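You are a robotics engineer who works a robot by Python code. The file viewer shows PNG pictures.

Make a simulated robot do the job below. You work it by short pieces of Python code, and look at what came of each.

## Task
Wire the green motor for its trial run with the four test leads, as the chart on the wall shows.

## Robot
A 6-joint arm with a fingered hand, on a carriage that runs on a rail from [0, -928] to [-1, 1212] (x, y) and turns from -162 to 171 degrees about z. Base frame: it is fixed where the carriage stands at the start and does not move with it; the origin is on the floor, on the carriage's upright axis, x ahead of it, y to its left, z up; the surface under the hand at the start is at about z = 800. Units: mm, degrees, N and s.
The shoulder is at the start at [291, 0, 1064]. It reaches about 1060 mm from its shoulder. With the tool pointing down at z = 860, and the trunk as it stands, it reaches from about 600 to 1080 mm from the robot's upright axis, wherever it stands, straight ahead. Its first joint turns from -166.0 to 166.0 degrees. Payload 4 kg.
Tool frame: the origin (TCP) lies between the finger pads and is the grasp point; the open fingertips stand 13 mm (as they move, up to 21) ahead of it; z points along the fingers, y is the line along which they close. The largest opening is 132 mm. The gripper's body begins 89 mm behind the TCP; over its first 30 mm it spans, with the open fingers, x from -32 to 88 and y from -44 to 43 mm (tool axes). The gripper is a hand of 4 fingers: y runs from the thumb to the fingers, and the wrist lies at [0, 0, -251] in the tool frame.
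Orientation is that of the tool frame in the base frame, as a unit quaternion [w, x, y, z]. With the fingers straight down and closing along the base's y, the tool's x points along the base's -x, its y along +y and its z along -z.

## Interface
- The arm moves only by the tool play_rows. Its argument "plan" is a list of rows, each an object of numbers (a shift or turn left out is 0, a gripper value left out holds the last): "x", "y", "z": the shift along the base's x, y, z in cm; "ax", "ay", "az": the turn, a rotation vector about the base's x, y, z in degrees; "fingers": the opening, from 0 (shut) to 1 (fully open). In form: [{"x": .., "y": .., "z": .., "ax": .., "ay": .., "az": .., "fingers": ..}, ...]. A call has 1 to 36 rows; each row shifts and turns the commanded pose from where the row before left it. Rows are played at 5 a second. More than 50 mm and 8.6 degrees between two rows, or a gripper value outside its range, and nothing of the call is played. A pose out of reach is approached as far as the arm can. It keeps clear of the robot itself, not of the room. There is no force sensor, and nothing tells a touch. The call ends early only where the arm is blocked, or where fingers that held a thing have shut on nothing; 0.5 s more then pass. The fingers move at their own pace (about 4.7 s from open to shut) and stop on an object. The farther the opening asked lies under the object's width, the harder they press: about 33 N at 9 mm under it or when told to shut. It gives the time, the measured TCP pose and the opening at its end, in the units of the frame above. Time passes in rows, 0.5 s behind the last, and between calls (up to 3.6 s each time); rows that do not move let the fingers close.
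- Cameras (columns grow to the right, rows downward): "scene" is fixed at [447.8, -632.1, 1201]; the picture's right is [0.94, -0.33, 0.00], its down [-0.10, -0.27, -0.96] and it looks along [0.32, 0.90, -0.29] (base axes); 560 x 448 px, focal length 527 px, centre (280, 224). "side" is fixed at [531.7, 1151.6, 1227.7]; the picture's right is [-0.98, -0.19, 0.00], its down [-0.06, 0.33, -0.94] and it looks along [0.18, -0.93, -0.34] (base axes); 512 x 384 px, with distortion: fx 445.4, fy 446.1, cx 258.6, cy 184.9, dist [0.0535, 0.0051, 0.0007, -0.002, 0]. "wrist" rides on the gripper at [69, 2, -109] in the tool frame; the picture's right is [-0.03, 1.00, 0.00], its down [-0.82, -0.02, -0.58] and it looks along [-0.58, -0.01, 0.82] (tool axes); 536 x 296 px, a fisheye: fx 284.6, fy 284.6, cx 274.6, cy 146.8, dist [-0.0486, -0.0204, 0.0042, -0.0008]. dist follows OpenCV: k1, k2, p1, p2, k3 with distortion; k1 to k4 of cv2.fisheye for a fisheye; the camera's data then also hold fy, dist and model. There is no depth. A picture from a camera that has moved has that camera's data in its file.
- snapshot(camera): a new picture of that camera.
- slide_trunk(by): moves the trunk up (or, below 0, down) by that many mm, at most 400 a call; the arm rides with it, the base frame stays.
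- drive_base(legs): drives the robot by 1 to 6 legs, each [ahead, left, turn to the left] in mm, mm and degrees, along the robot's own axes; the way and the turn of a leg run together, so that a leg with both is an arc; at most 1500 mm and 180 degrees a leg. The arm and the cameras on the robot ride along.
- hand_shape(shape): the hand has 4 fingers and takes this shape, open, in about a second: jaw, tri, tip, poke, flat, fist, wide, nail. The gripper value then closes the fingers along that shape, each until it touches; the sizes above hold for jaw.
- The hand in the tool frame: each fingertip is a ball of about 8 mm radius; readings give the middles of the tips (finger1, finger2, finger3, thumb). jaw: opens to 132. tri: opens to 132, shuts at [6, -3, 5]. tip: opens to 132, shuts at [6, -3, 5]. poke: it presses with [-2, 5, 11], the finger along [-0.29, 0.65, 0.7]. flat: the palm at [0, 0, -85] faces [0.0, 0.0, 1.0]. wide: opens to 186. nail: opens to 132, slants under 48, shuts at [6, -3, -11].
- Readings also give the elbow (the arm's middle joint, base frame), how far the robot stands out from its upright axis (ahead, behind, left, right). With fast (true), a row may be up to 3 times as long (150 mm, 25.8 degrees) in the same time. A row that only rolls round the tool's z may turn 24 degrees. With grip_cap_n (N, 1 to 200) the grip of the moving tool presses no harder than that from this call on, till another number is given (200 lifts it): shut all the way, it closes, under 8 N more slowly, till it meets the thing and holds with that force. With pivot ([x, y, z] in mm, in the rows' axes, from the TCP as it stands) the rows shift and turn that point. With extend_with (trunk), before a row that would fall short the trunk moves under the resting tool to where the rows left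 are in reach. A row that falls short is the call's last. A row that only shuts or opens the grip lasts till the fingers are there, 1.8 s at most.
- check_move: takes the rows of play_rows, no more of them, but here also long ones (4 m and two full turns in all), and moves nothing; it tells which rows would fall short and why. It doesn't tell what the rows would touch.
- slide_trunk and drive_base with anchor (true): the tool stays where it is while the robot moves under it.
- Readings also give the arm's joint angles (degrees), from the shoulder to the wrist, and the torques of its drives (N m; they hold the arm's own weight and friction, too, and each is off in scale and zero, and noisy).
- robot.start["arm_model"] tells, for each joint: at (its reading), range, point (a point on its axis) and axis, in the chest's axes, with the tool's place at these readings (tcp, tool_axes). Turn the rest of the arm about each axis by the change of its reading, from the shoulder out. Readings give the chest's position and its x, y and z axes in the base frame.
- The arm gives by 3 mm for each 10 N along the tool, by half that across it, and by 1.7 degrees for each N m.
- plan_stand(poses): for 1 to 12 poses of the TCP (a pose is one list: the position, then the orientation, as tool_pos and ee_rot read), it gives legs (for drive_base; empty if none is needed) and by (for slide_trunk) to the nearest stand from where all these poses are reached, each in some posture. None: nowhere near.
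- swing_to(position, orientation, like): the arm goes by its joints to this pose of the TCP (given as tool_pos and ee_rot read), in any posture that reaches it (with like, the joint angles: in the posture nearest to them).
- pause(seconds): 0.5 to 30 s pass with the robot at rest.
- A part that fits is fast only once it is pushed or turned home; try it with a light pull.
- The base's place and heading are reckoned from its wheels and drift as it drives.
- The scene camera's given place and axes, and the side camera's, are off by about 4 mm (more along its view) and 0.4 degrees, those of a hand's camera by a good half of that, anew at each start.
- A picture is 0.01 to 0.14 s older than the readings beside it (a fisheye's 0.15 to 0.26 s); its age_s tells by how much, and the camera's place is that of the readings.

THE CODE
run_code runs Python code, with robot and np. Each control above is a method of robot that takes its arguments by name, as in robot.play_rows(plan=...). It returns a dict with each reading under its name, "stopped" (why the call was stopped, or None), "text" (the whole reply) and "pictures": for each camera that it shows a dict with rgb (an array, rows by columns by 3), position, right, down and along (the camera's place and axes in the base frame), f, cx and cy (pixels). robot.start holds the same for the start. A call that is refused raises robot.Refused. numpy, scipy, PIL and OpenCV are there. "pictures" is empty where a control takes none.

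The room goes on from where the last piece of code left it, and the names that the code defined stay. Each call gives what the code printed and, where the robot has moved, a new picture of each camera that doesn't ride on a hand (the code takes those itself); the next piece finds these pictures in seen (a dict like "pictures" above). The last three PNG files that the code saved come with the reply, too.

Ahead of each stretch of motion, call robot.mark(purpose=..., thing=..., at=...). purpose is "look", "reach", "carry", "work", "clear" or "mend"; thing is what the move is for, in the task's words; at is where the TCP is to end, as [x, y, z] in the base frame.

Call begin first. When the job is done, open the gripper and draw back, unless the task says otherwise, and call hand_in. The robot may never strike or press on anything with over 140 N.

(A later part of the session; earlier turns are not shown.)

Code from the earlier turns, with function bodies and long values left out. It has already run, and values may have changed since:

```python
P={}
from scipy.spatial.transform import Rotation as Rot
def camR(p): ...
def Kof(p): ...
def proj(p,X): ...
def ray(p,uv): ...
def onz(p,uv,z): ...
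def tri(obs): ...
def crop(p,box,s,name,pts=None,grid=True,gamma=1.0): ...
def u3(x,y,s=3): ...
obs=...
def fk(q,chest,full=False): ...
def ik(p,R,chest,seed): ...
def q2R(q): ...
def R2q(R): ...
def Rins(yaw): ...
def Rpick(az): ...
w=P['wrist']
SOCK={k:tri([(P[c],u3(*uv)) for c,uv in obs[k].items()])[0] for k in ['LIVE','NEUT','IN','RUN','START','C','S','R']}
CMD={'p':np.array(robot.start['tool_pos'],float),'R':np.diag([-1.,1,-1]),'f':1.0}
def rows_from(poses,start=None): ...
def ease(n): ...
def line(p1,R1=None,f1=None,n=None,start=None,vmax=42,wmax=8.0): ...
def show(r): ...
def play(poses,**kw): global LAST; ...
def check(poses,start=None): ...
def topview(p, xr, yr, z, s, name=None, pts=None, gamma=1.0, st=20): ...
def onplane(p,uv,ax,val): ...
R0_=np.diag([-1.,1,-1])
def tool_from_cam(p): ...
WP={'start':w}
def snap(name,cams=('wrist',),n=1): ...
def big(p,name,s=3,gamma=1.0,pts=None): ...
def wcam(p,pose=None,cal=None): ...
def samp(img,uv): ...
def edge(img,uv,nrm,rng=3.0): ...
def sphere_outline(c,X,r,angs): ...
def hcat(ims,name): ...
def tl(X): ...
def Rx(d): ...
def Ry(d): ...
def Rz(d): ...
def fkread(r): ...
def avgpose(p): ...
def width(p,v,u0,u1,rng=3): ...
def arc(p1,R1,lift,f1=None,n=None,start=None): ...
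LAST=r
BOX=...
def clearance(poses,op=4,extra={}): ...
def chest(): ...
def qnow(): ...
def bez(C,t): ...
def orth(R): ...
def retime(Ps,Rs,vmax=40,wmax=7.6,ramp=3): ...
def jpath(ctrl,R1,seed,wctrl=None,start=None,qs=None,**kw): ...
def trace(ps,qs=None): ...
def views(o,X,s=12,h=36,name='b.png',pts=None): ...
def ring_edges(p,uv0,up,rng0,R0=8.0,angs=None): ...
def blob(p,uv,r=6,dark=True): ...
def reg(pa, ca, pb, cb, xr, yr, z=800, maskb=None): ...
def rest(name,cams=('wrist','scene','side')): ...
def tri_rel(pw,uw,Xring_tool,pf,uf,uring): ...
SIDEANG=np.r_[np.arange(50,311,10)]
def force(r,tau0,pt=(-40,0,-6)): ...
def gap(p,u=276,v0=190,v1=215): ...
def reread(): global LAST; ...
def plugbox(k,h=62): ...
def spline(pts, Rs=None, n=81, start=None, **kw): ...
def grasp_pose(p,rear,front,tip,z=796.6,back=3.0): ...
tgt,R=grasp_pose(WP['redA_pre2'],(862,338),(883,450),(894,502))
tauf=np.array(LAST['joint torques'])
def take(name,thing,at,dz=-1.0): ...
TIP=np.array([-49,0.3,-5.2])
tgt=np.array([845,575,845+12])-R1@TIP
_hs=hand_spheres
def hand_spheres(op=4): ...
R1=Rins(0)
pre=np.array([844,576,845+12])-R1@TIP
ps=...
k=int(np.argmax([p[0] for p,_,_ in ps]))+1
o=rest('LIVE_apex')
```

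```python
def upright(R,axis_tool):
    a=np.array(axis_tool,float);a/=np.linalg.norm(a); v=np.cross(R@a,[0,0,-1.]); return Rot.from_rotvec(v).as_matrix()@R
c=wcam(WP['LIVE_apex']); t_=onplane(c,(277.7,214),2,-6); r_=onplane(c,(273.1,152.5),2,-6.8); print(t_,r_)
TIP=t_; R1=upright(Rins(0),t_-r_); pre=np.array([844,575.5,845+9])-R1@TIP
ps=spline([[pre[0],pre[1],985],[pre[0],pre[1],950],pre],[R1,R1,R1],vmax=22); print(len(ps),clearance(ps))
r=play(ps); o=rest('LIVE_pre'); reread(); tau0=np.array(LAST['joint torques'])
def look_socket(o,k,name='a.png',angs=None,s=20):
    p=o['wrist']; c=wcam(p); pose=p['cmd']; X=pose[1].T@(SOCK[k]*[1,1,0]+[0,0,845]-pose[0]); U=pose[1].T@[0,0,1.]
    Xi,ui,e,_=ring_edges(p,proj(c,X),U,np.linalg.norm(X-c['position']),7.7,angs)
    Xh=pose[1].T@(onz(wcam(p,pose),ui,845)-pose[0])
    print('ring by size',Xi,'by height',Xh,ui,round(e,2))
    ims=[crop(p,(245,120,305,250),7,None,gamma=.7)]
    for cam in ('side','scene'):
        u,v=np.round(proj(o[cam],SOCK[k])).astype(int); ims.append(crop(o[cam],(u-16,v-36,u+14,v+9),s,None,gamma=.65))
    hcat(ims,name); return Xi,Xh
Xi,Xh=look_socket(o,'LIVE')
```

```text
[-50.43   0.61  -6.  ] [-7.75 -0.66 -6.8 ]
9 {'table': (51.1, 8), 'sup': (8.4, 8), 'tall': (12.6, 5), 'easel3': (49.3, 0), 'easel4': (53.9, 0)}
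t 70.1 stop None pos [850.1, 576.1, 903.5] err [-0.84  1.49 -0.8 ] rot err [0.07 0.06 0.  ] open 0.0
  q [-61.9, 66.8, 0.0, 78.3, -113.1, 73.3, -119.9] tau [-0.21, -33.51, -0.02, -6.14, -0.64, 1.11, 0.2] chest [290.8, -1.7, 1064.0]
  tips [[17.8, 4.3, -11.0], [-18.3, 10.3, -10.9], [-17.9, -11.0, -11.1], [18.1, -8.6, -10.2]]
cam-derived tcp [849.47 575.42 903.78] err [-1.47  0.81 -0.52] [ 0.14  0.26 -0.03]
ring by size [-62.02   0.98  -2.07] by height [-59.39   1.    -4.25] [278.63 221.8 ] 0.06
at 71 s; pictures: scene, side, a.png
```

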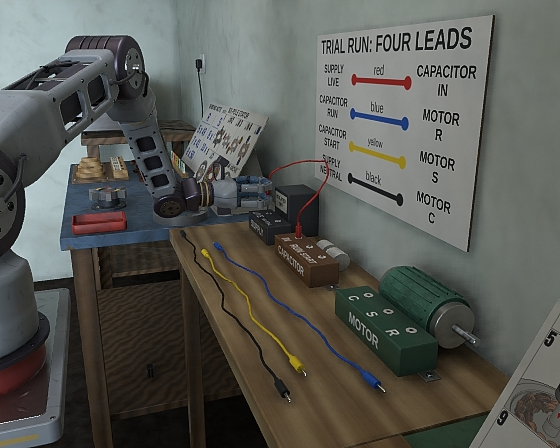

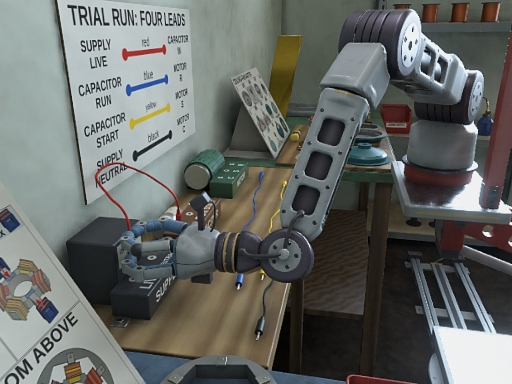

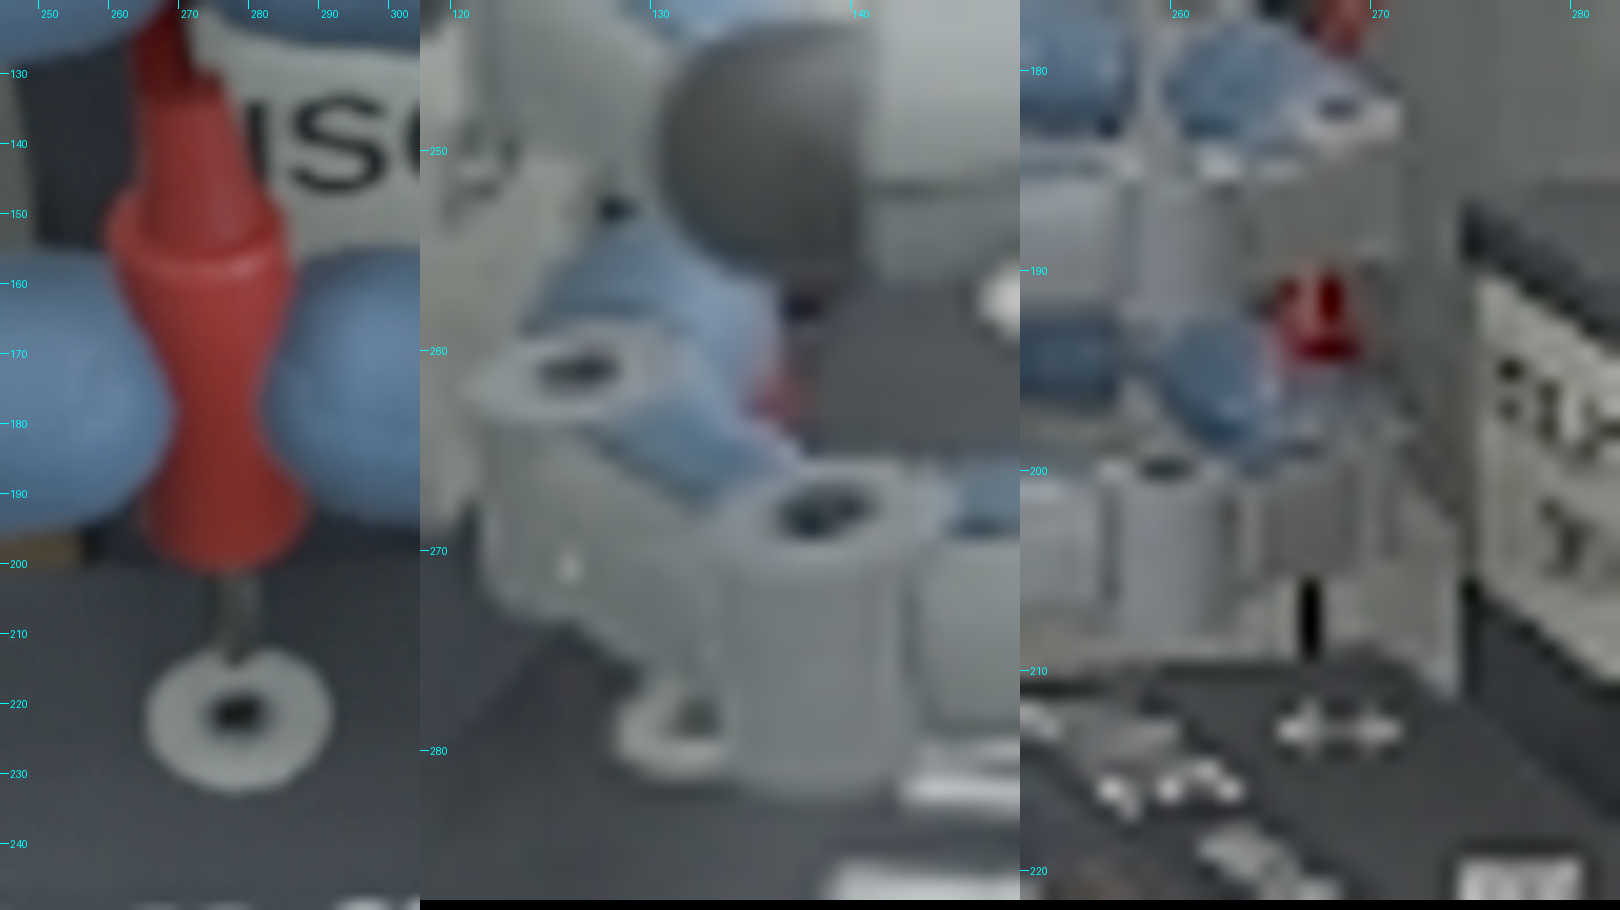

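```python
def ringc(p,uv,rx,ry):
    g=p['rgb'].astype(float).mean(2);u,v=uv
    for _ in range(5):
        Y,X=np.mgrid[int(v)-8:int(v)+9,int(u)-12:int(u)+13]; rr=np.sqrt(((X-u)/rx)**2+((Y-v)/ry)**2); G=g[Y,X]
        bg=np.median(G[(rr>1)&(rr<1.3)]); W=np.clip(G-bg-8,0,None)*(rr<=1); u,v=(W*X).sum()/W.sum(),(W*Y).sum()/W.sum()
    return np.array([u,v])
RC={}
for cam in ('side','scene'):
    for k in SOCK:
        d=np.linalg.norm(SOCK[k]-P[cam]['position']); rx=7.7*P[cam]['f']/d
        RC[cam,k]=ringc(P[cam],u3(*obs[k][cam]),rx+2,rx*.5+1.5); print(cam,k,RC[cam,k])
def darkc(p,uv,rx=2.8,ry=1.6):
    g=p['rgb'].astype(float).mean(2);u,v=uv
    for _ in range(5):
        Y,X=np.mgrid[int(v)-5:int(v)+6,int(u)-6:int(u)+7]; m=((X-u)/rx)**2+((Y-v)/ry)**2<=1; G=g[Y,X]
        W=np.clip(np.percentile(G[m],85)-G,0,None)*m; u,v=(W*X).sum()/W.sum(),(W*Y).sum()/W.sum()
    return np.array([u,v])
for nm,Xr,us in [('IN_pre',[-65.9,.96,-6.4],(181.3,205.9)),('IN_near',[-50.0,.73,-7.9],(181,213.7)),('IN_2',[-40.0,-.05,-4.5],(182.7,218.6))]:
    u=darkc(WP[nm+'_side'],us,2.2,1.4); print(nm,u,tri_rel(WP[nm],blob(WP[nm],u3(611,511),7),np.array(Xr),P['side'],u,RC['side','IN']))
p=WP['LIVE_pre'];u=darkc(WP['LIVE_pre_side'],(126.4,261.1))
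for Xr in (Xi,Xh):
    print(Xr,u,tri_rel(p,blob(p,u3(611,511),7),Xr,P['side'],u,RC['side','LIVE']))
    print('   tip by scene',tri_rel(p,(277.9,212.5),Xr,P['scene'],(267.0,209.5),RC['scene','LIVE']))
print(np.round(WP['LIVE_pre_scene']['rgb'].mean(2)[204:216,262:274]).astype(int))
```

```text
side LIVE [133.36 278.65]
side NEUT [151.56 257.24]
side IN [178.83 225.27]
side RUN [189.03 213.33]
side START [198.14 202.73]
side C [220.09 177.16]
side S [226.2  170.14]
side R [231.6 163.7]
scene LIVE [268.24 212.94]
scene NEUT [277.37 220.56]
scene IN [298.1  237.46]
scene RUN [309.03 246.5 ]
scene START [321.46 256.56]
scene C [367.85 294.65]
scene S [387.75 311.  ]
scene R [410.74 329.9 ]
IN_pre [181.24 205.87] (array([-11.12, -31.94, -13.63]), [array([ 0.3, -1. ]), array([0.2, 0.2])])
IN_near [181.13 213.6 ] (array([-11.16, -31.94, -13.88]), [array([ 0.2, -0.6]), array([0.1, 0.1])])
IN_2 [182.66 218.74] (array([-12.1 , -32.47, -12.77]), [array([ 0.1, -0.4]), array([0.1, 0.1])])
[-62.02   0.98  -2.07] [126.51 261.1 ] (array([-12.58, -32.61, -12.49]), [array([-0. ,  0.2]), array([-0. , -0.1])])
   tip by scene (array([-52.19,   0.67,  -4.7 ]), [array([-0. ,  1.8]), array([ 0.3, -0.3])])
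[-59.39   1.    -4.25] [126.51 261.1 ] (array([-10.76, -31.89, -14.29]), [array([ 0. , -0.3]), array([0.1, 0.1])])
   tip by scene (array([-49.62,   0.7 ,  -6.91]), [array([-0. ,  1.8]), array([ 0.3, -0.3])])
[[ 65  49  72  49  52  50  49  49  65  47  58  61]
 [ 64  55  66  46  49  47  50  57  69  69  62  61]
 [ 62  52  50  65  79   2  71  78  69  68  65  65]
 [ 59  55  81  79  78   0  67  81  68  66  66  66]
 [ 64  65  80  78  77   0  65  84  71  66  66  62]
 [ 87  75  79  64  74   4  43  40  36  58  73  68]
 [ 24  25  24  24  27  28  28  26  25  22  36  79]
 [ 33  32  31  31  29  28  30  30  28  27  23  41]
 [ 36  35  34  30  25  72  21  22  48  22  24  25]
 [ 34  35  34  30 123  92  54  57  98  94  26  27]
 [ 22  28  32  29  25  49  22  23  45  23  27  29]
 [119  35  26  33  30  30  30  31  29  30  31  30]]
at 71 s; pictures: none, as the robot has not moved
```

```python
def start_in(k,thing,ring,tip,depth=7.0):
    R=CMD['R'];p0=CMD['p']; d=R@(np.array(ring)-np.array(tip)); h=-d[2]; dh=d*[1,1,0]; print('shift',dh,'height',h)
    robot.mark(purpose='work',thing=thing,at=(p0+dh+[0,0,-h-18]).tolist())
    ps=[(p0+dh*a+[0,0,-z],R,None) for a,z in [(.45,h*.12),(.9,h*.35),(1,h*.62),(1,h-1.5),(1,h+.5),(1,h+2.5),(1,h+4.7),(1,h+depth)]]
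    play(ps); o=rest(k+'_1'); reread(); print('F',force(LAST,tau0)); look_socket(o,k,angs=SIDEANG); return o
o=start_in('LIVE','red plug into SUPPLY LIVE',[-60.5,1.0,-3.3],[-50.4,0.65,-5.9])
```

```text
shift [ 2.41 -0.05 -0.  ] height 10.152866772472942
t 72.6 stop None pos [855.3, 577.5, 888.7] err [1.95 2.94 1.55] rot err [ 0.23  0.06 -0.16] open 0.0
  q [-61.6, 68.8, 0.0, 76.7, -113.4, 73.4, -119.4] tau [-0.91, -31.95, -0.62, -4.52, -0.25, 0.17, 0.13] chest [290.6, -1.8, 1064.1]
  tips [[17.8, 4.3, -11.0], [-18.3, 10.3, -10.9], [-17.9, -11.0, -11.1], [18.1, -8.6, -10.2]]
cam-derived tcp [853.82 575.63 887.52] err [0.47 1.07 0.37] [0.15 0.14 0.03]
F [ 3.84  1.03 -0.84]
ring by size [-46.09   0.9   -5.12] by height [-42.31   0.93  -8.58] [278.07 207.56] 0.1
at 73 s; pictures: scene, side, a.png
```

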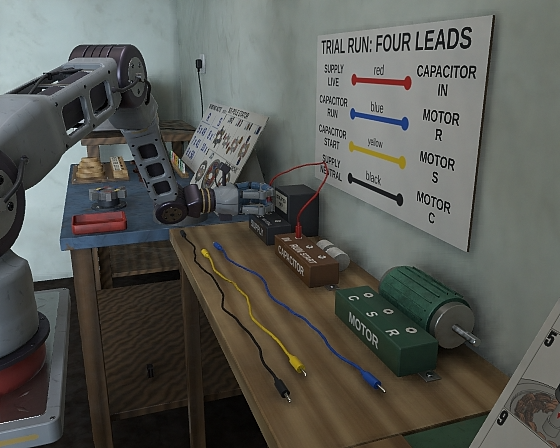

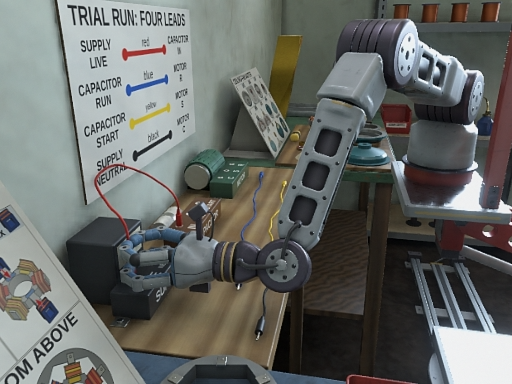

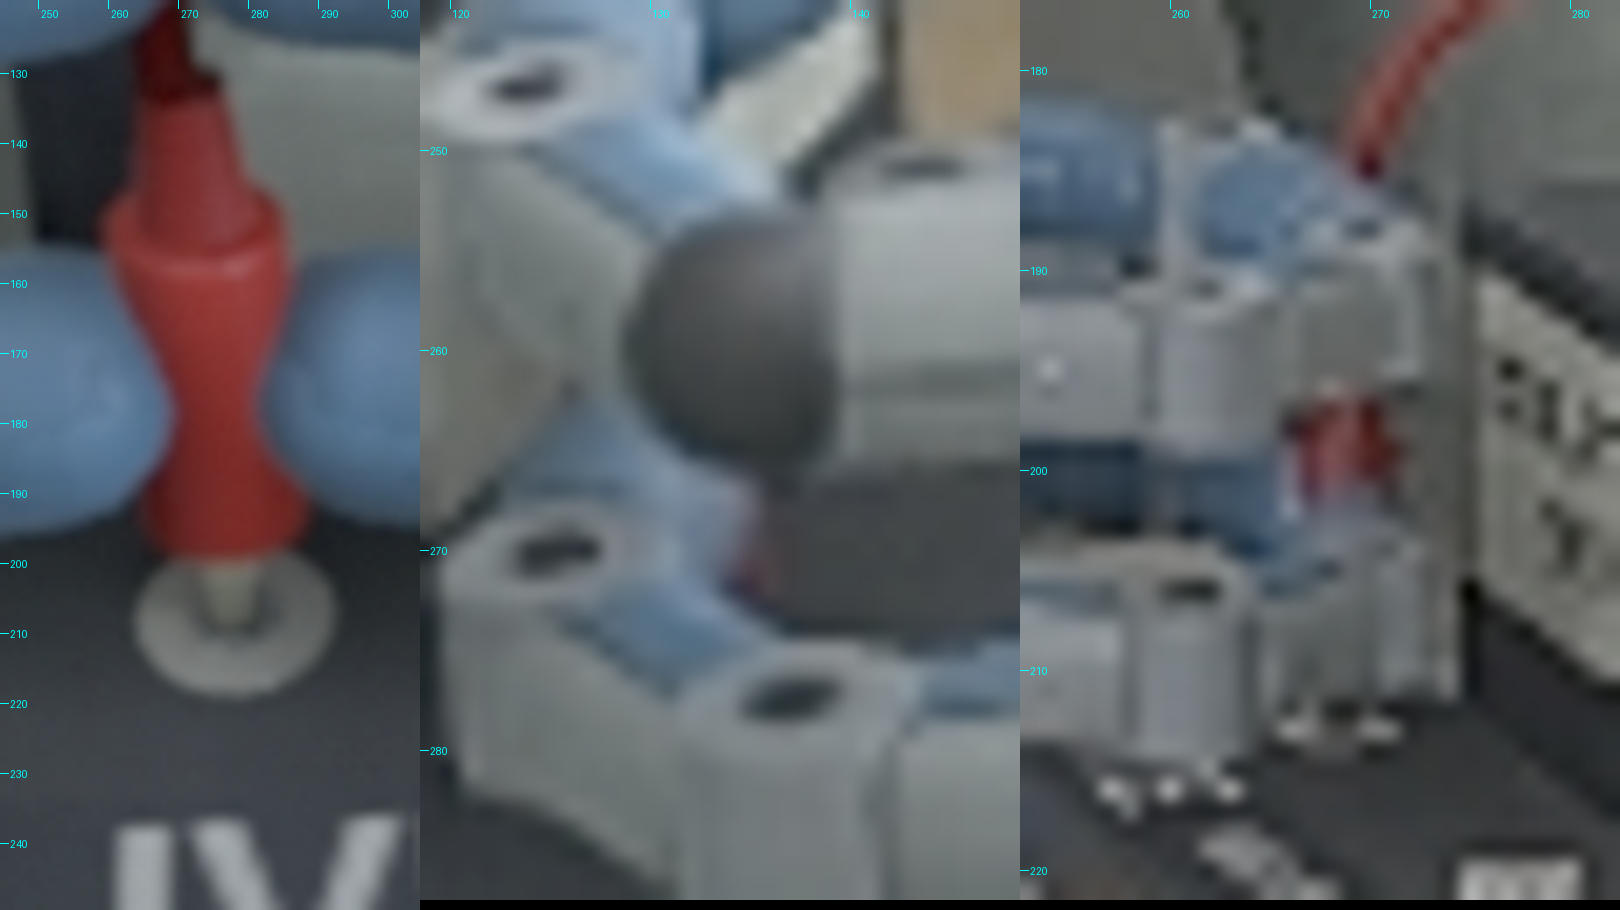

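```python
def press(k,d,tag='_2',lat=(0,0)):
    R=CMD['R'];p0=CMD['p']; n=max(1,int(np.ceil(abs(d)/2.2))); s=np.arange(1,n+1)/n
    play([(p0+[0,0,-d*x]+R@np.array([0,lat[0],lat[1]])*min(1,2*x),R,None) for x in s]); o=rest(k+tag); reread(); F=force(LAST,tau0); print('F',F,'edges',gap(o['wrist']))
    ims=[crop(o['wrist'],(245,120,305,250),7,None,gamma=.7)]
    for cam in ('side','scene'):
        u,v=np.round(proj(o[cam],SOCK[k])).astype(int); ims.append(crop(o[cam],(u-16,v-36,u+14,v+9),20,None,gamma=.65))
    hcat(ims,'a.png'); return F
F=press('LIVE',16)
```

```text
t 75.0 stop None pos [854.4, 576.4, 876.5] err [1.05 1.84 5.35] rot err [-0.01  0.06  0.08] open 0.0
  q [-61.7, 70.1, 0.0, 76.0, -113.5, 73.6, -119.1] tau [0.32, -25.23, -0.14, -3.31, 0.29, -1.19, 0.19] chest [290.4, -1.9, 1064.1]
  tips [[17.8, 4.3, -11.0], [-18.3, 10.3, -10.9], [-17.9, -11.0, -11.1], [18.1, -8.6, -10.2]]
cam-derived tcp [852.26 575.47 876.56] err [-1.1   0.91  5.41] [-0.02  0.11  0.  ]
F [10.45  1.44 -2.85] edges [(198.0, 19.7), (204.9, 25.9)]
at 75 s; pictures: scene, side, a.png
```

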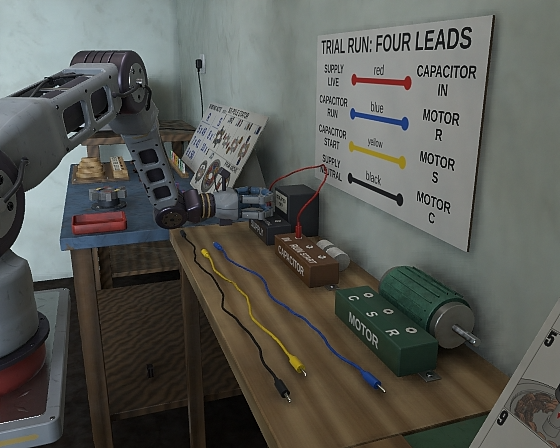

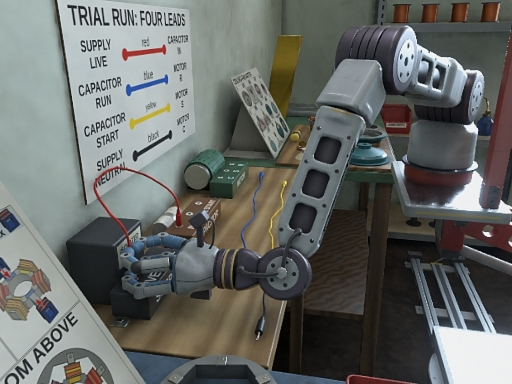

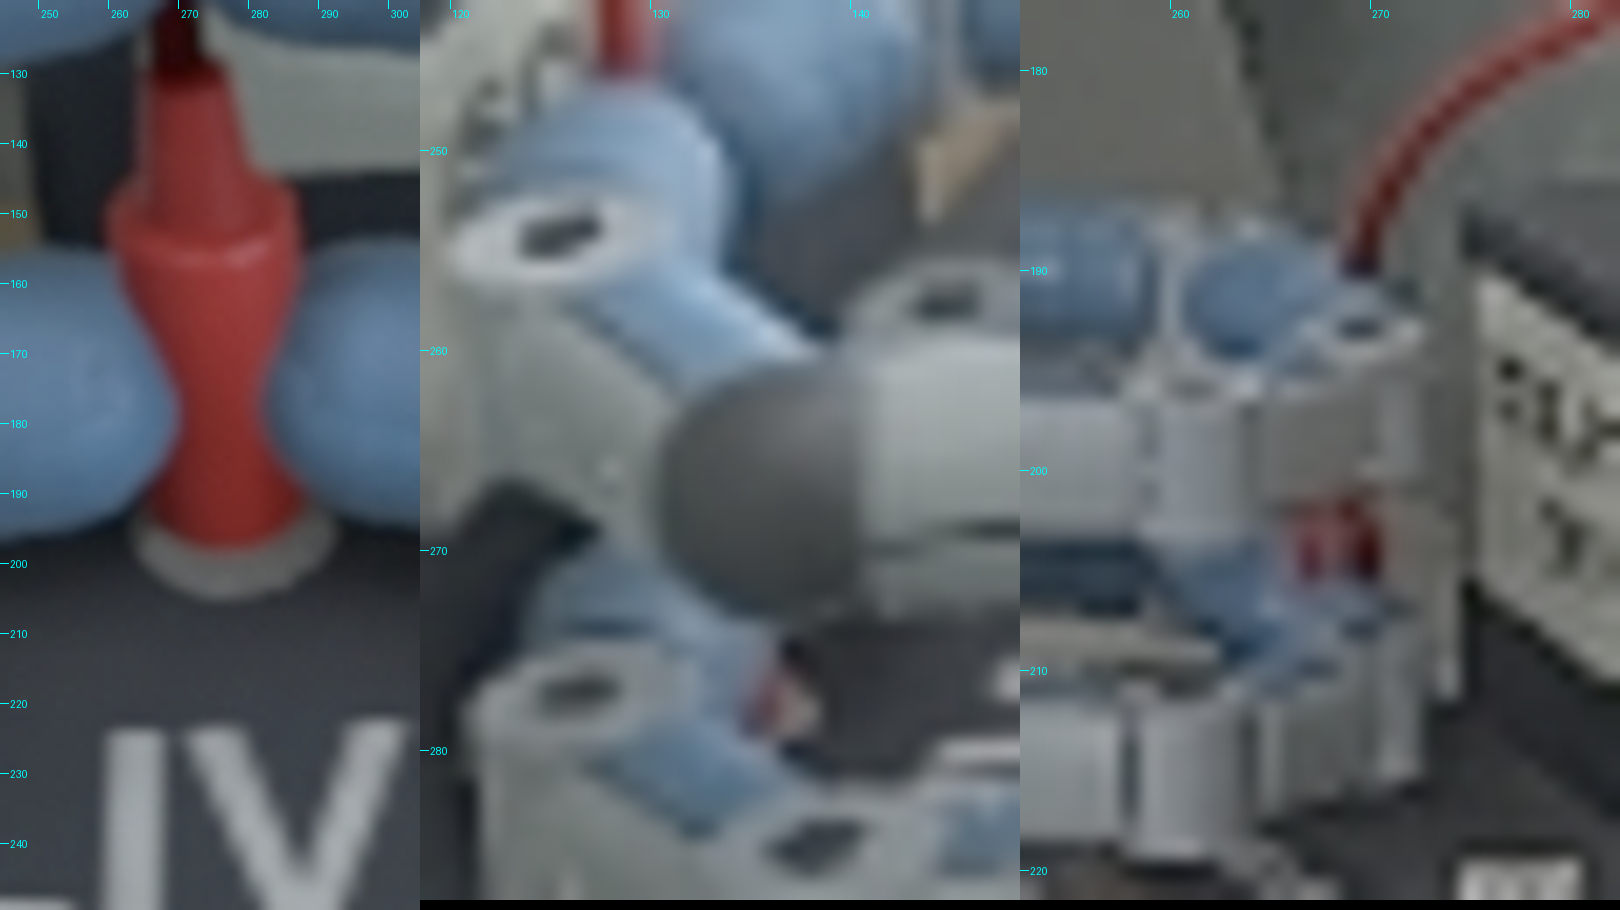

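```python
def press(k,d,tag='_2',lat=(0,0),**kw):
    R=CMD['R'];p0=CMD['p']; n=max(1,int(np.ceil(abs(d)/(2.2 if d>0 else 3.5)))); s=np.arange(1,n+1)/n
    play([(p0+[0,0,-d*x]+R@np.array([0,lat[0],lat[1]])*min(1,2*x),R,0.0) for x in s],**kw); o=rest(k+tag); reread(); F=force(LAST,tau0); print('F',F,'edges',gap(o['wrist']))
    ims=[crop(o['wrist'],(245,120,305,250),7,None,gamma=.7)]
    for cam in ('side','scene'):
        u,v=np.round(proj(o[cam],SOCK[k])).astype(int); ims.append(crop(o[cam],(u-16,v-36,u+14,v+9),20,None,gamma=.65))
    hcat(ims,'a.png'); return F
F=press('LIVE',5,'_3',lat=(0.3,-0.5),grip_cap_n=22)
```

```text
t 76.2 stop None pos [854.4, 576.6, 876.0] err [1.55 2.34 9.85] rot err [-0.01 -0.1  -0.08] open 0.0
  q [-61.7, 70.4, 0.0, 75.7, -113.5, 73.8, -119.1] tau [-1.22, -16.87, 0.16, -1.08, 0.99, -3.73, 0.35] chest [291.4, -1.0, 1063.4]
  tips [[17.8, 4.3, -11.0], [-18.3, 10.3, -10.9], [-17.6, -10.1, -10.7], [18.1, -8.6, -10.2]]
cam-derived tcp [852.48 575.87 875.49] err [-0.38  1.61  9.34] [ 0.03 -0.07 -0.03]
F [21.4   3.52 -2.23] edges [(197.9, 32.6), (201.3, 30.6)]
at 77 s; pictures: scene, side, a.png
```

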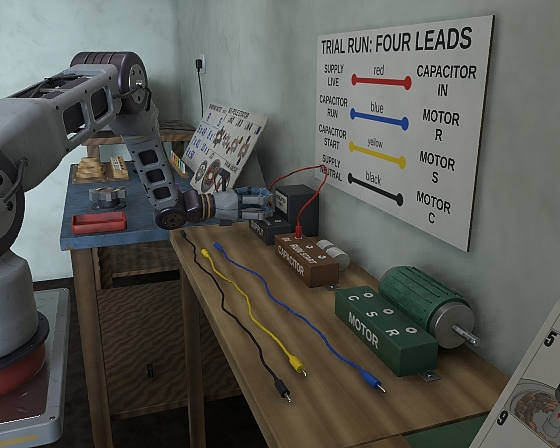

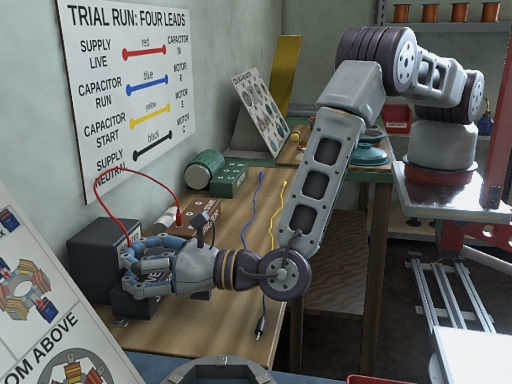

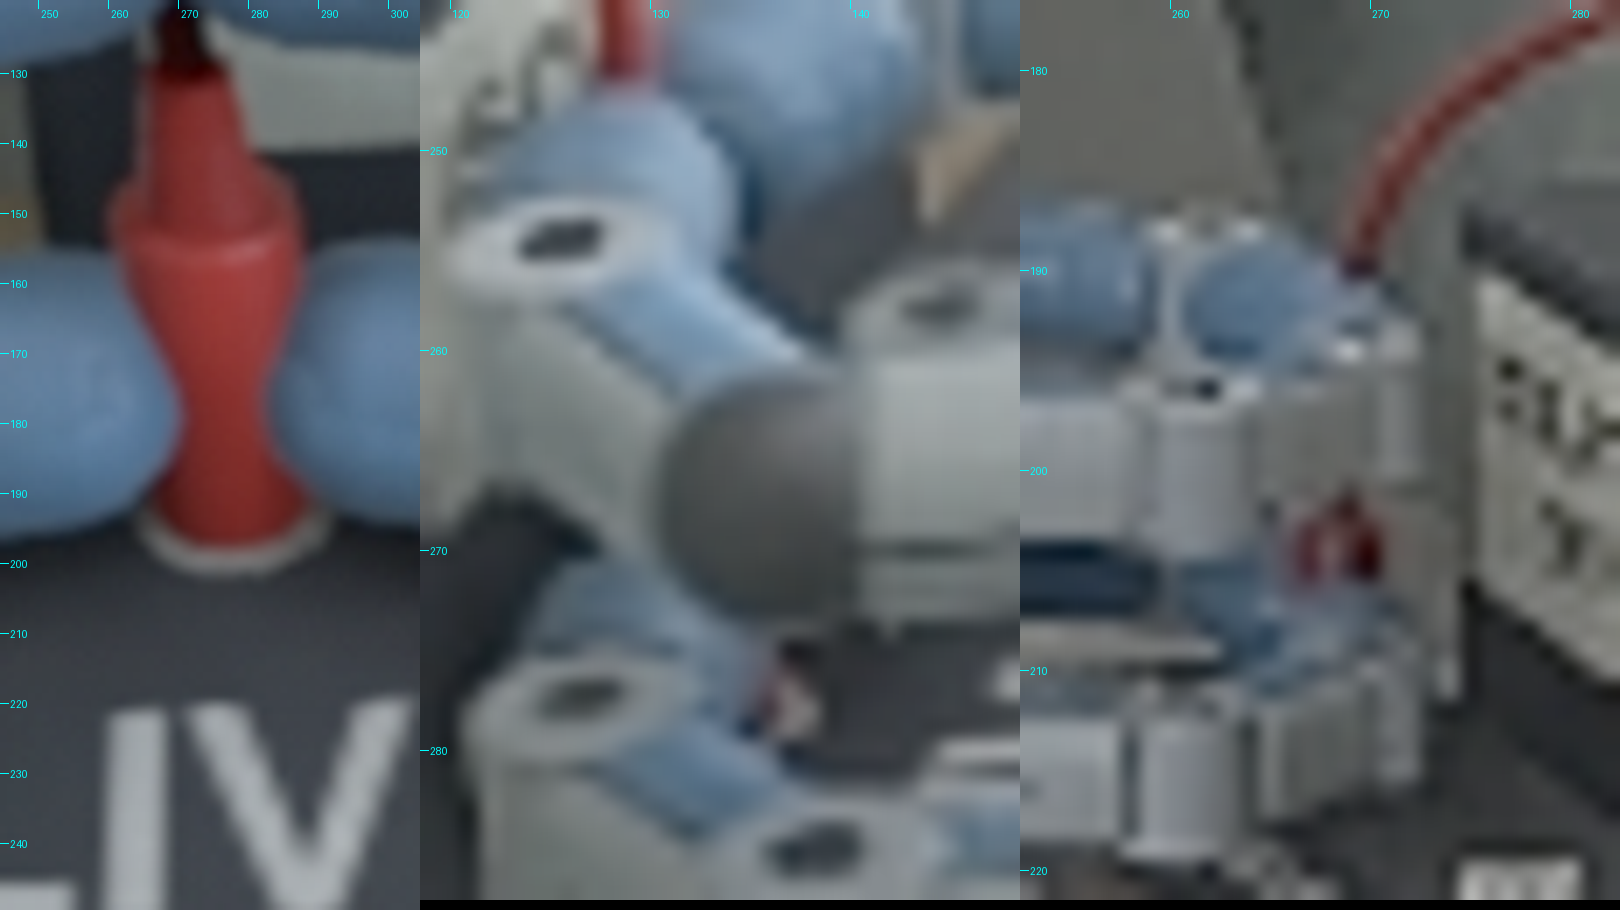

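```python
F=press('LIVE',-12.6,'_4'); big(WP['LIVE_4'],'b.png')
```

```text
t 77.8 stop None pos [853.0, 574.6, 876.8] err [ 0.15  0.34 -1.95] rot err [-0.25  0.22  0.01] open 0.0
  q [-61.7, 69.7, 0.0, 76.6, -113.5, 73.6, -119.1] tau [0.8, -35.61, -0.54, -7.63, -0.98, 2.17, 0.14] chest [290.4, -0.8, 1063.4]
  tips [[17.8, 4.3, -11.0], [-17.9, 10.5, -11.0], [-17.8, -10.7, -10.4], [18.1, -8.6, -10.2]]
cam-derived tcp [851.48 573.47 876.41] err [-1.38 -0.79 -2.34] [-0.24  0.34 -0.12]
F [-4.77 -0.62 -0.49] edges [(197.9, 32.1), (201.2, 31.1)]
at 78 s; pictures: scene, side, a.png, b.png
```

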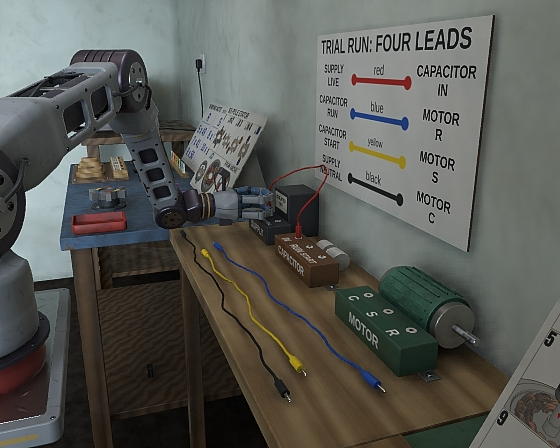

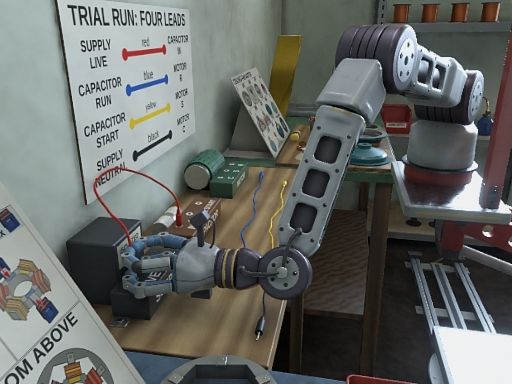

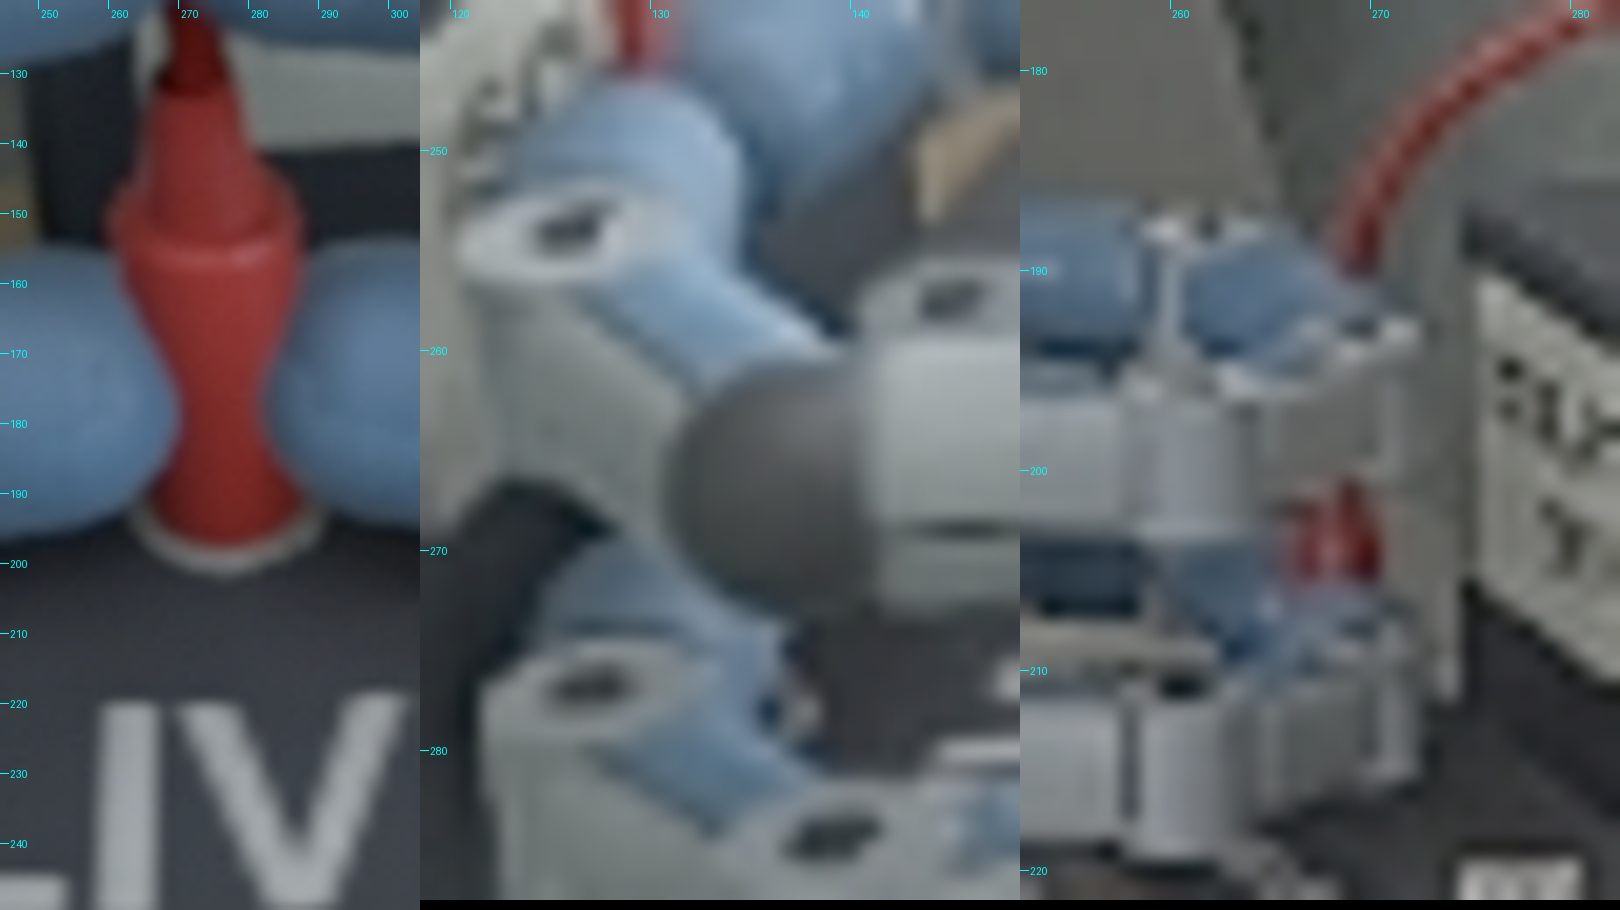

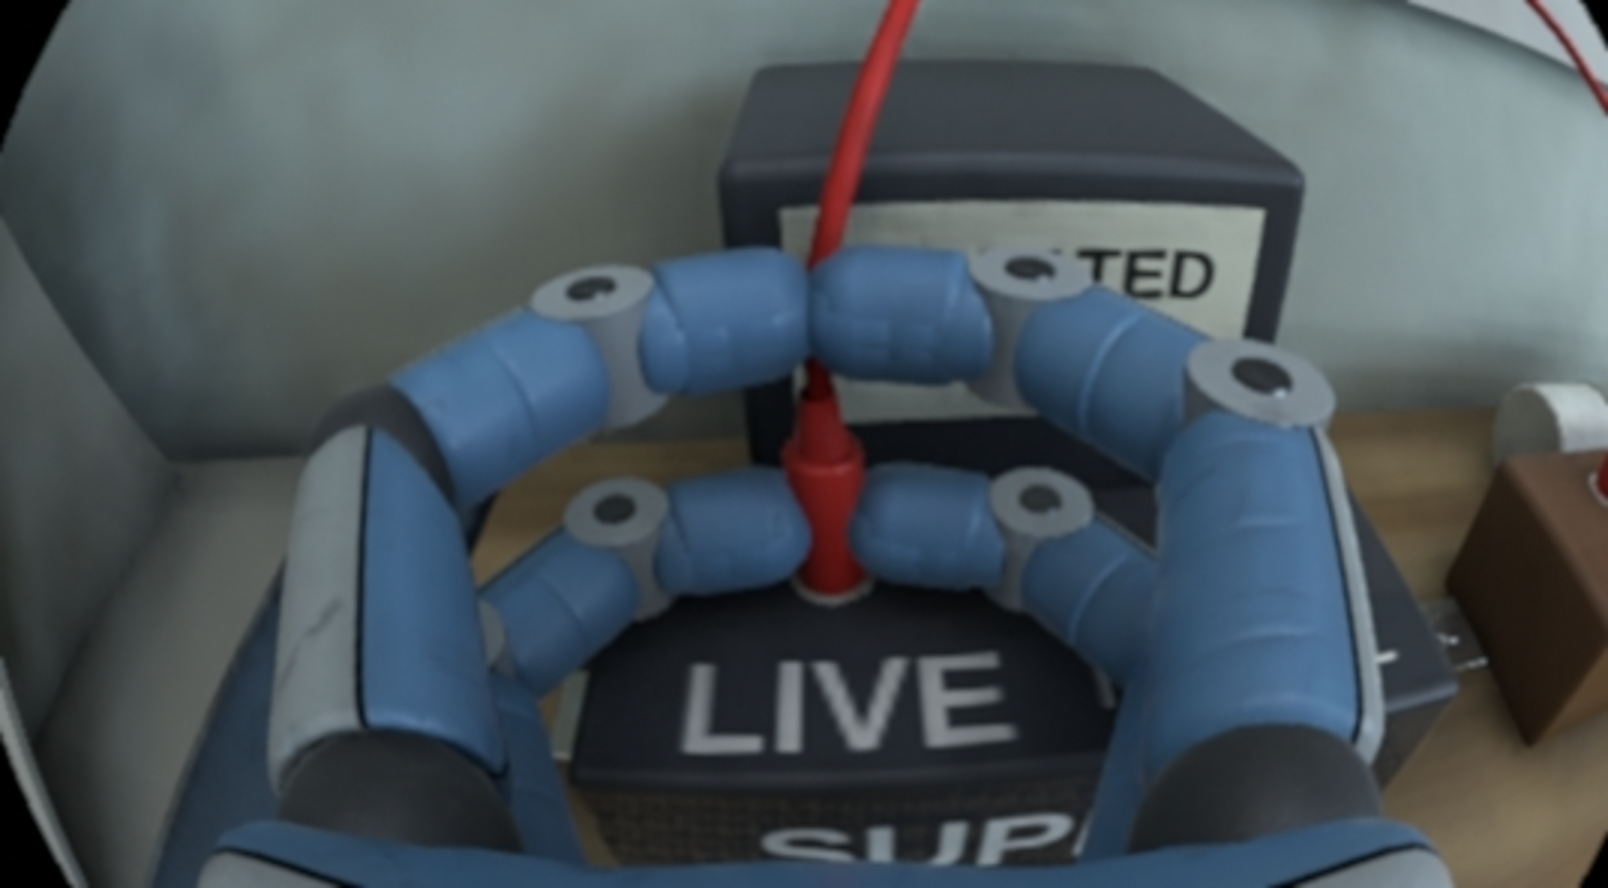

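```python
def release(thing,dz=-2,op=22):
    R=CMD['R'];p0=CMD['p']+[0,0,dz]
    robot.mark(purpose='clear',thing=thing,at=(p0-R[:,2]*40).tolist())
    play([(p0,R,op/132),(p0,R,op/132)]); return p0,R
DONE={k:plugbox(k) for k in ('IN','LIVE')}
p0,R=release('red plug in SUPPLY LIVE')
tgt=np.array([766,-83,868.])
ps=jpath([p0-R[:,2]*120+[0,0,35],[700,560,960],[750,-60,980],tgt+[0,0,70],tgt],R0_,[10,30,115,0,35,-100],wctrl=[[0,0,0],[.9,.6,.6],[1,1,1]],vmax=46); print(len(ps),clearance(ps,22,DONE)); print(np.round([p for p,_,_ in ps[:6]]))
r=check(ps)
if 'every row is in reach' in r['text']:
    robot.mark(purpose='reach',thing='blue lead, plug for MOTOR R',at=[767,-83,800])
    r=play(ps); o=rest('bluB_pre'); p=o['wrist']; big(p,'a.png')
    topview(wcam(p,(p['cmd'][0],avgpose(p)[1])),(660,860),(-180,20),803,5,'b.png',gamma=.8)
```

```text
t 79.1 stop None pos [852.4, 577.0, 876.5] err [-0.45  2.74 -0.25] rot err [-0.09  0.23 -0.16] open 18.8
  q [-61.7, 70.0, 0.0, 76.1, -113.5, 73.7, -119.2] tau [0.26, -33.36, -0.92, -6.55, -0.66, 1.06, 0.09] chest [290.3, -1.0, 1063.5]
  tips [[18.4, 19.3, -11.1], [-18.3, 19.4, -11.2], [-19.3, -18.8, -9.6], [18.7, -20.2, -11.5]]
q [ -61.59   69.85   76.41 -113.68   73.75 -118.86] -> [  9.78  29.55 117.37  -0.    33.08 -99.78] 0.0
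qmin [ -67.39   19.88   76.41 -113.68   33.08 -118.86] qmax [  9.78  69.85 119.63  -0.    73.75 -99.78]
31 {'table': (27.8, 0), 'sup': (2.9, 0), 'mot': (26.8, 30), 'tall': (19.5, 0), 'easel0': (57.2, 0), 'easel1': (55.4, 0), 'easel2': (55.4, 0), 'ring': (59.4, 1), 'LIVE': (2.2, 0)}
[[846. 574. 879.]
 [825. 573. 886.]
 [795. 564. 899.]
 [775. 547. 910.]
 [763. 527. 917.]
 [755. 505. 923.]]
every row is in reach
fingertips at the last pose, as now bent (base frame): [[748.0, -61.0, 878.0], [784.0, -62.0, 878.0], [784.0, -100.0, 877.0], [747.0, -101.0, 878.0]]
t 85.8 stop None pos [766.3, -80.3, 868.6] err [0.3 2.7 0.6] rot err [ 0.11  0.11 -0.11] open 22.6
  q [9.7, 29.6, 0.0, 117.4, 0.4, 33.1, -99.9] tau [-1.12, -21.99, 0.32, -5.11, -0.11, 0.02, 0.18] chest [290.3, -1.0, 1063.5]
  tips [[18.4, 19.3, -11.1], [-18.3, 19.4, -11.2], [-19.3, -18.8, -9.6], [17.9, -18.5, -10.5]]
cam-derived tcp [766.11 -81.46 866.74] err [ 0.11  1.54 -1.26] [ 0.23  0.05 -0.08]
at 86 s; pictures: scene, side, a.png, b.png
```

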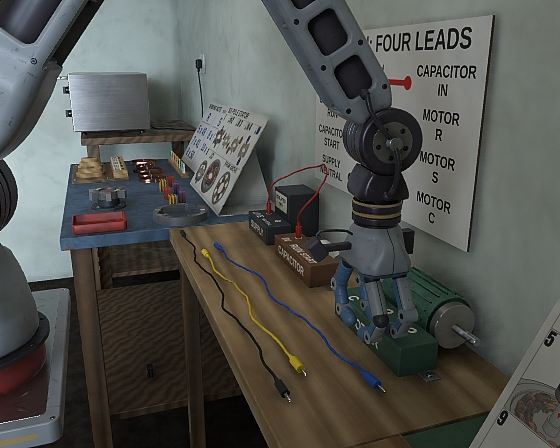

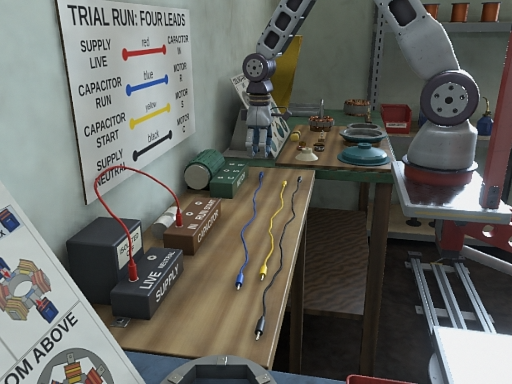

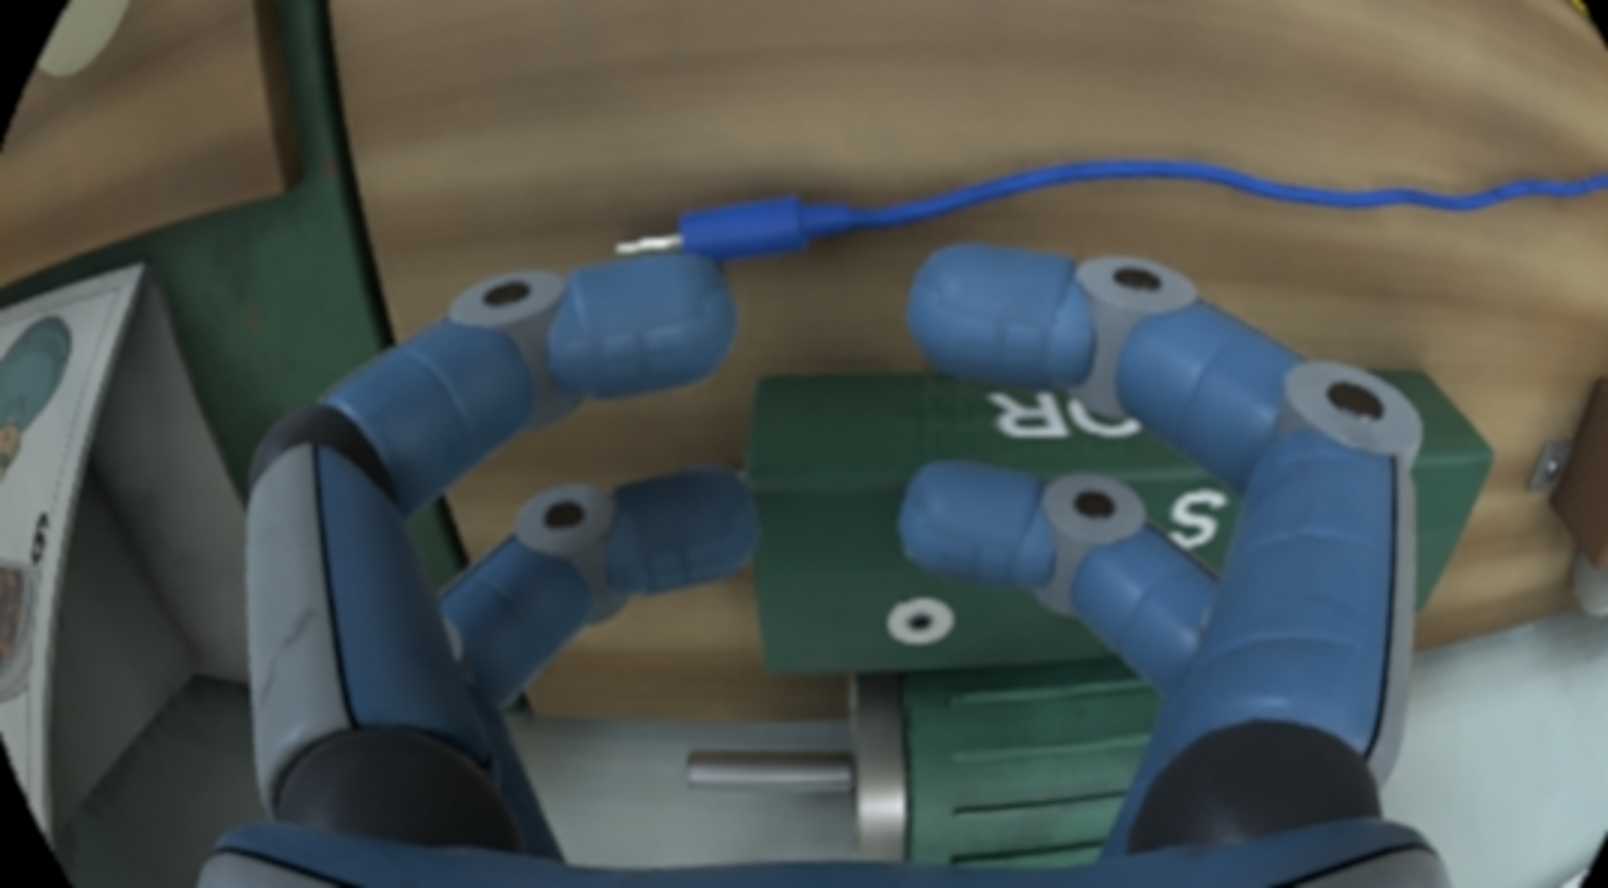

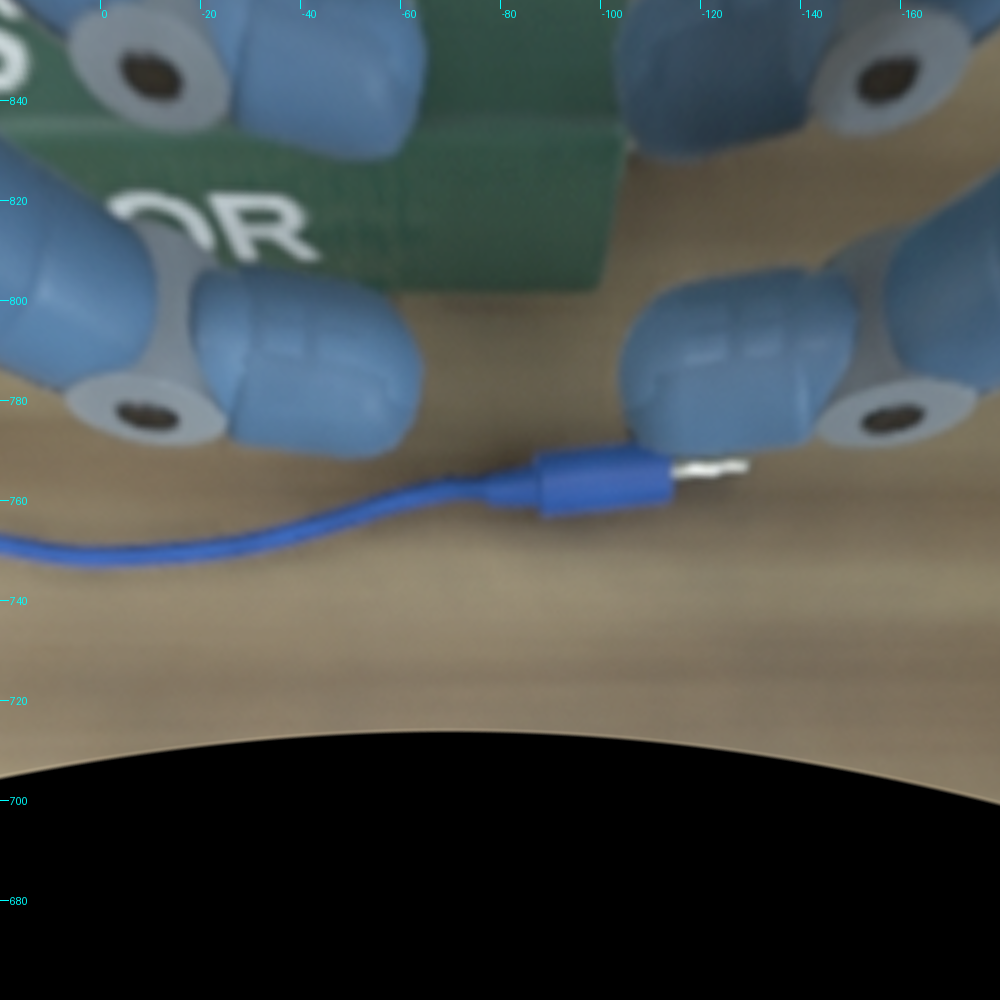

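```python
a1=line([764,-84,799.8],R0_,None,n=7)
a2=line([727,-84,799.8],R0_,None,n=7,start=a1[-1])
R=Rpick(-97); tgt=np.array([727,-98,842.])-R@np.array([-18,0,0])
a3=spline([[728,-84,830],tgt+[0,0,2],tgt],[R0_,Rpick(-50),R],start=a2[-1],vmax=15)
print(len(a3),clearance(a1+a2,22),clearance(a3,22))
r=play(a1)
robot.mark(purpose='work',thing='blue lead, plug slid clear of the motor box',at=a2[-1][0].tolist())
r=play(a2)
robot.mark(purpose='reach',thing='blue lead, plug for MOTOR R',at=[tgt[0],tgt[1],797])
r=play(a3)
o=rest('bluB_pre2'); p=o['wrist']; big(p,'b.png')
topview(wcam(p,(p['cmd'][0],avgpose(p)[1])),(620,820),(-180,20),803,5,'c.png',gamma=.8)
```

```text
18 {'table': (1.8, 13), 'mot': (4.0, 6), 'motor': (52.5, 6)} {'table': (4.1, 0), 'mot': (17.3, 11)}
t 87.6 stop None pos [763.9, -81.8, 798.2] err [-0.1  2.2 -1.6] rot err [ 0.11  0.11 -0.11] open 22.6
  q [9.9, 37.4, 0.0, 118.3, 0.5, 24.4, -100.2] tau [0.15, -23.49, -0.59, -3.87, -0.04, -0.02, 0.1] chest [290.2, -1.0, 1063.6]
  tips [[18.4, 19.3, -11.1], [-18.3, 19.4, -11.2], [-19.3, -18.8, -9.6], [17.9, -18.5, -10.5]]
t 89.3 stop None pos [725.9, -81.6, 798.4] err [-1.1  2.4 -1.4] rot err [ 0.11  0.11 -0.11] open 22.6
  q [10.7, 34.9, 0.0, 124.8, 0.6, 20.5, -101.1] tau [0.2, -22.11, -0.4, -3.77, -0.2, -0.04, 0.12] chest [290.2, -1.0, 1063.5]
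  tips [[18.4, 19.3, -11.1], [-18.3, 19.4, -11.2], [-19.3, -18.8, -9.6], [17.9, -18.5, -10.5]]
t 93.4 stop None pos [728.8, -78.2, 840.8] err [-0.39  1.93 -1.2 ] rot err [-0.09 -0.08 -0.06] open 22.6
  q [10.1, 29.6, 0.0, 124.5, -0.3, 25.9, -2.8] tau [0.01, -20.63, -0.12, -4.74, 0.04, 0.22, 0.06] chest [290.2, -1.0, 1063.5]
  tips [[18.4, 19.3, -11.1], [-18.3, 19.4, -11.2], [-19.3, -18.8, -9.6], [17.9, -18.5, -10.5]]
cam-derived tcp [728.96 -80.37 841.62] err [-0.23 -0.23 -0.38] [-0.28 -0.11 -0.05]
at 93 s; pictures: scene, side, b.png, c.png
```

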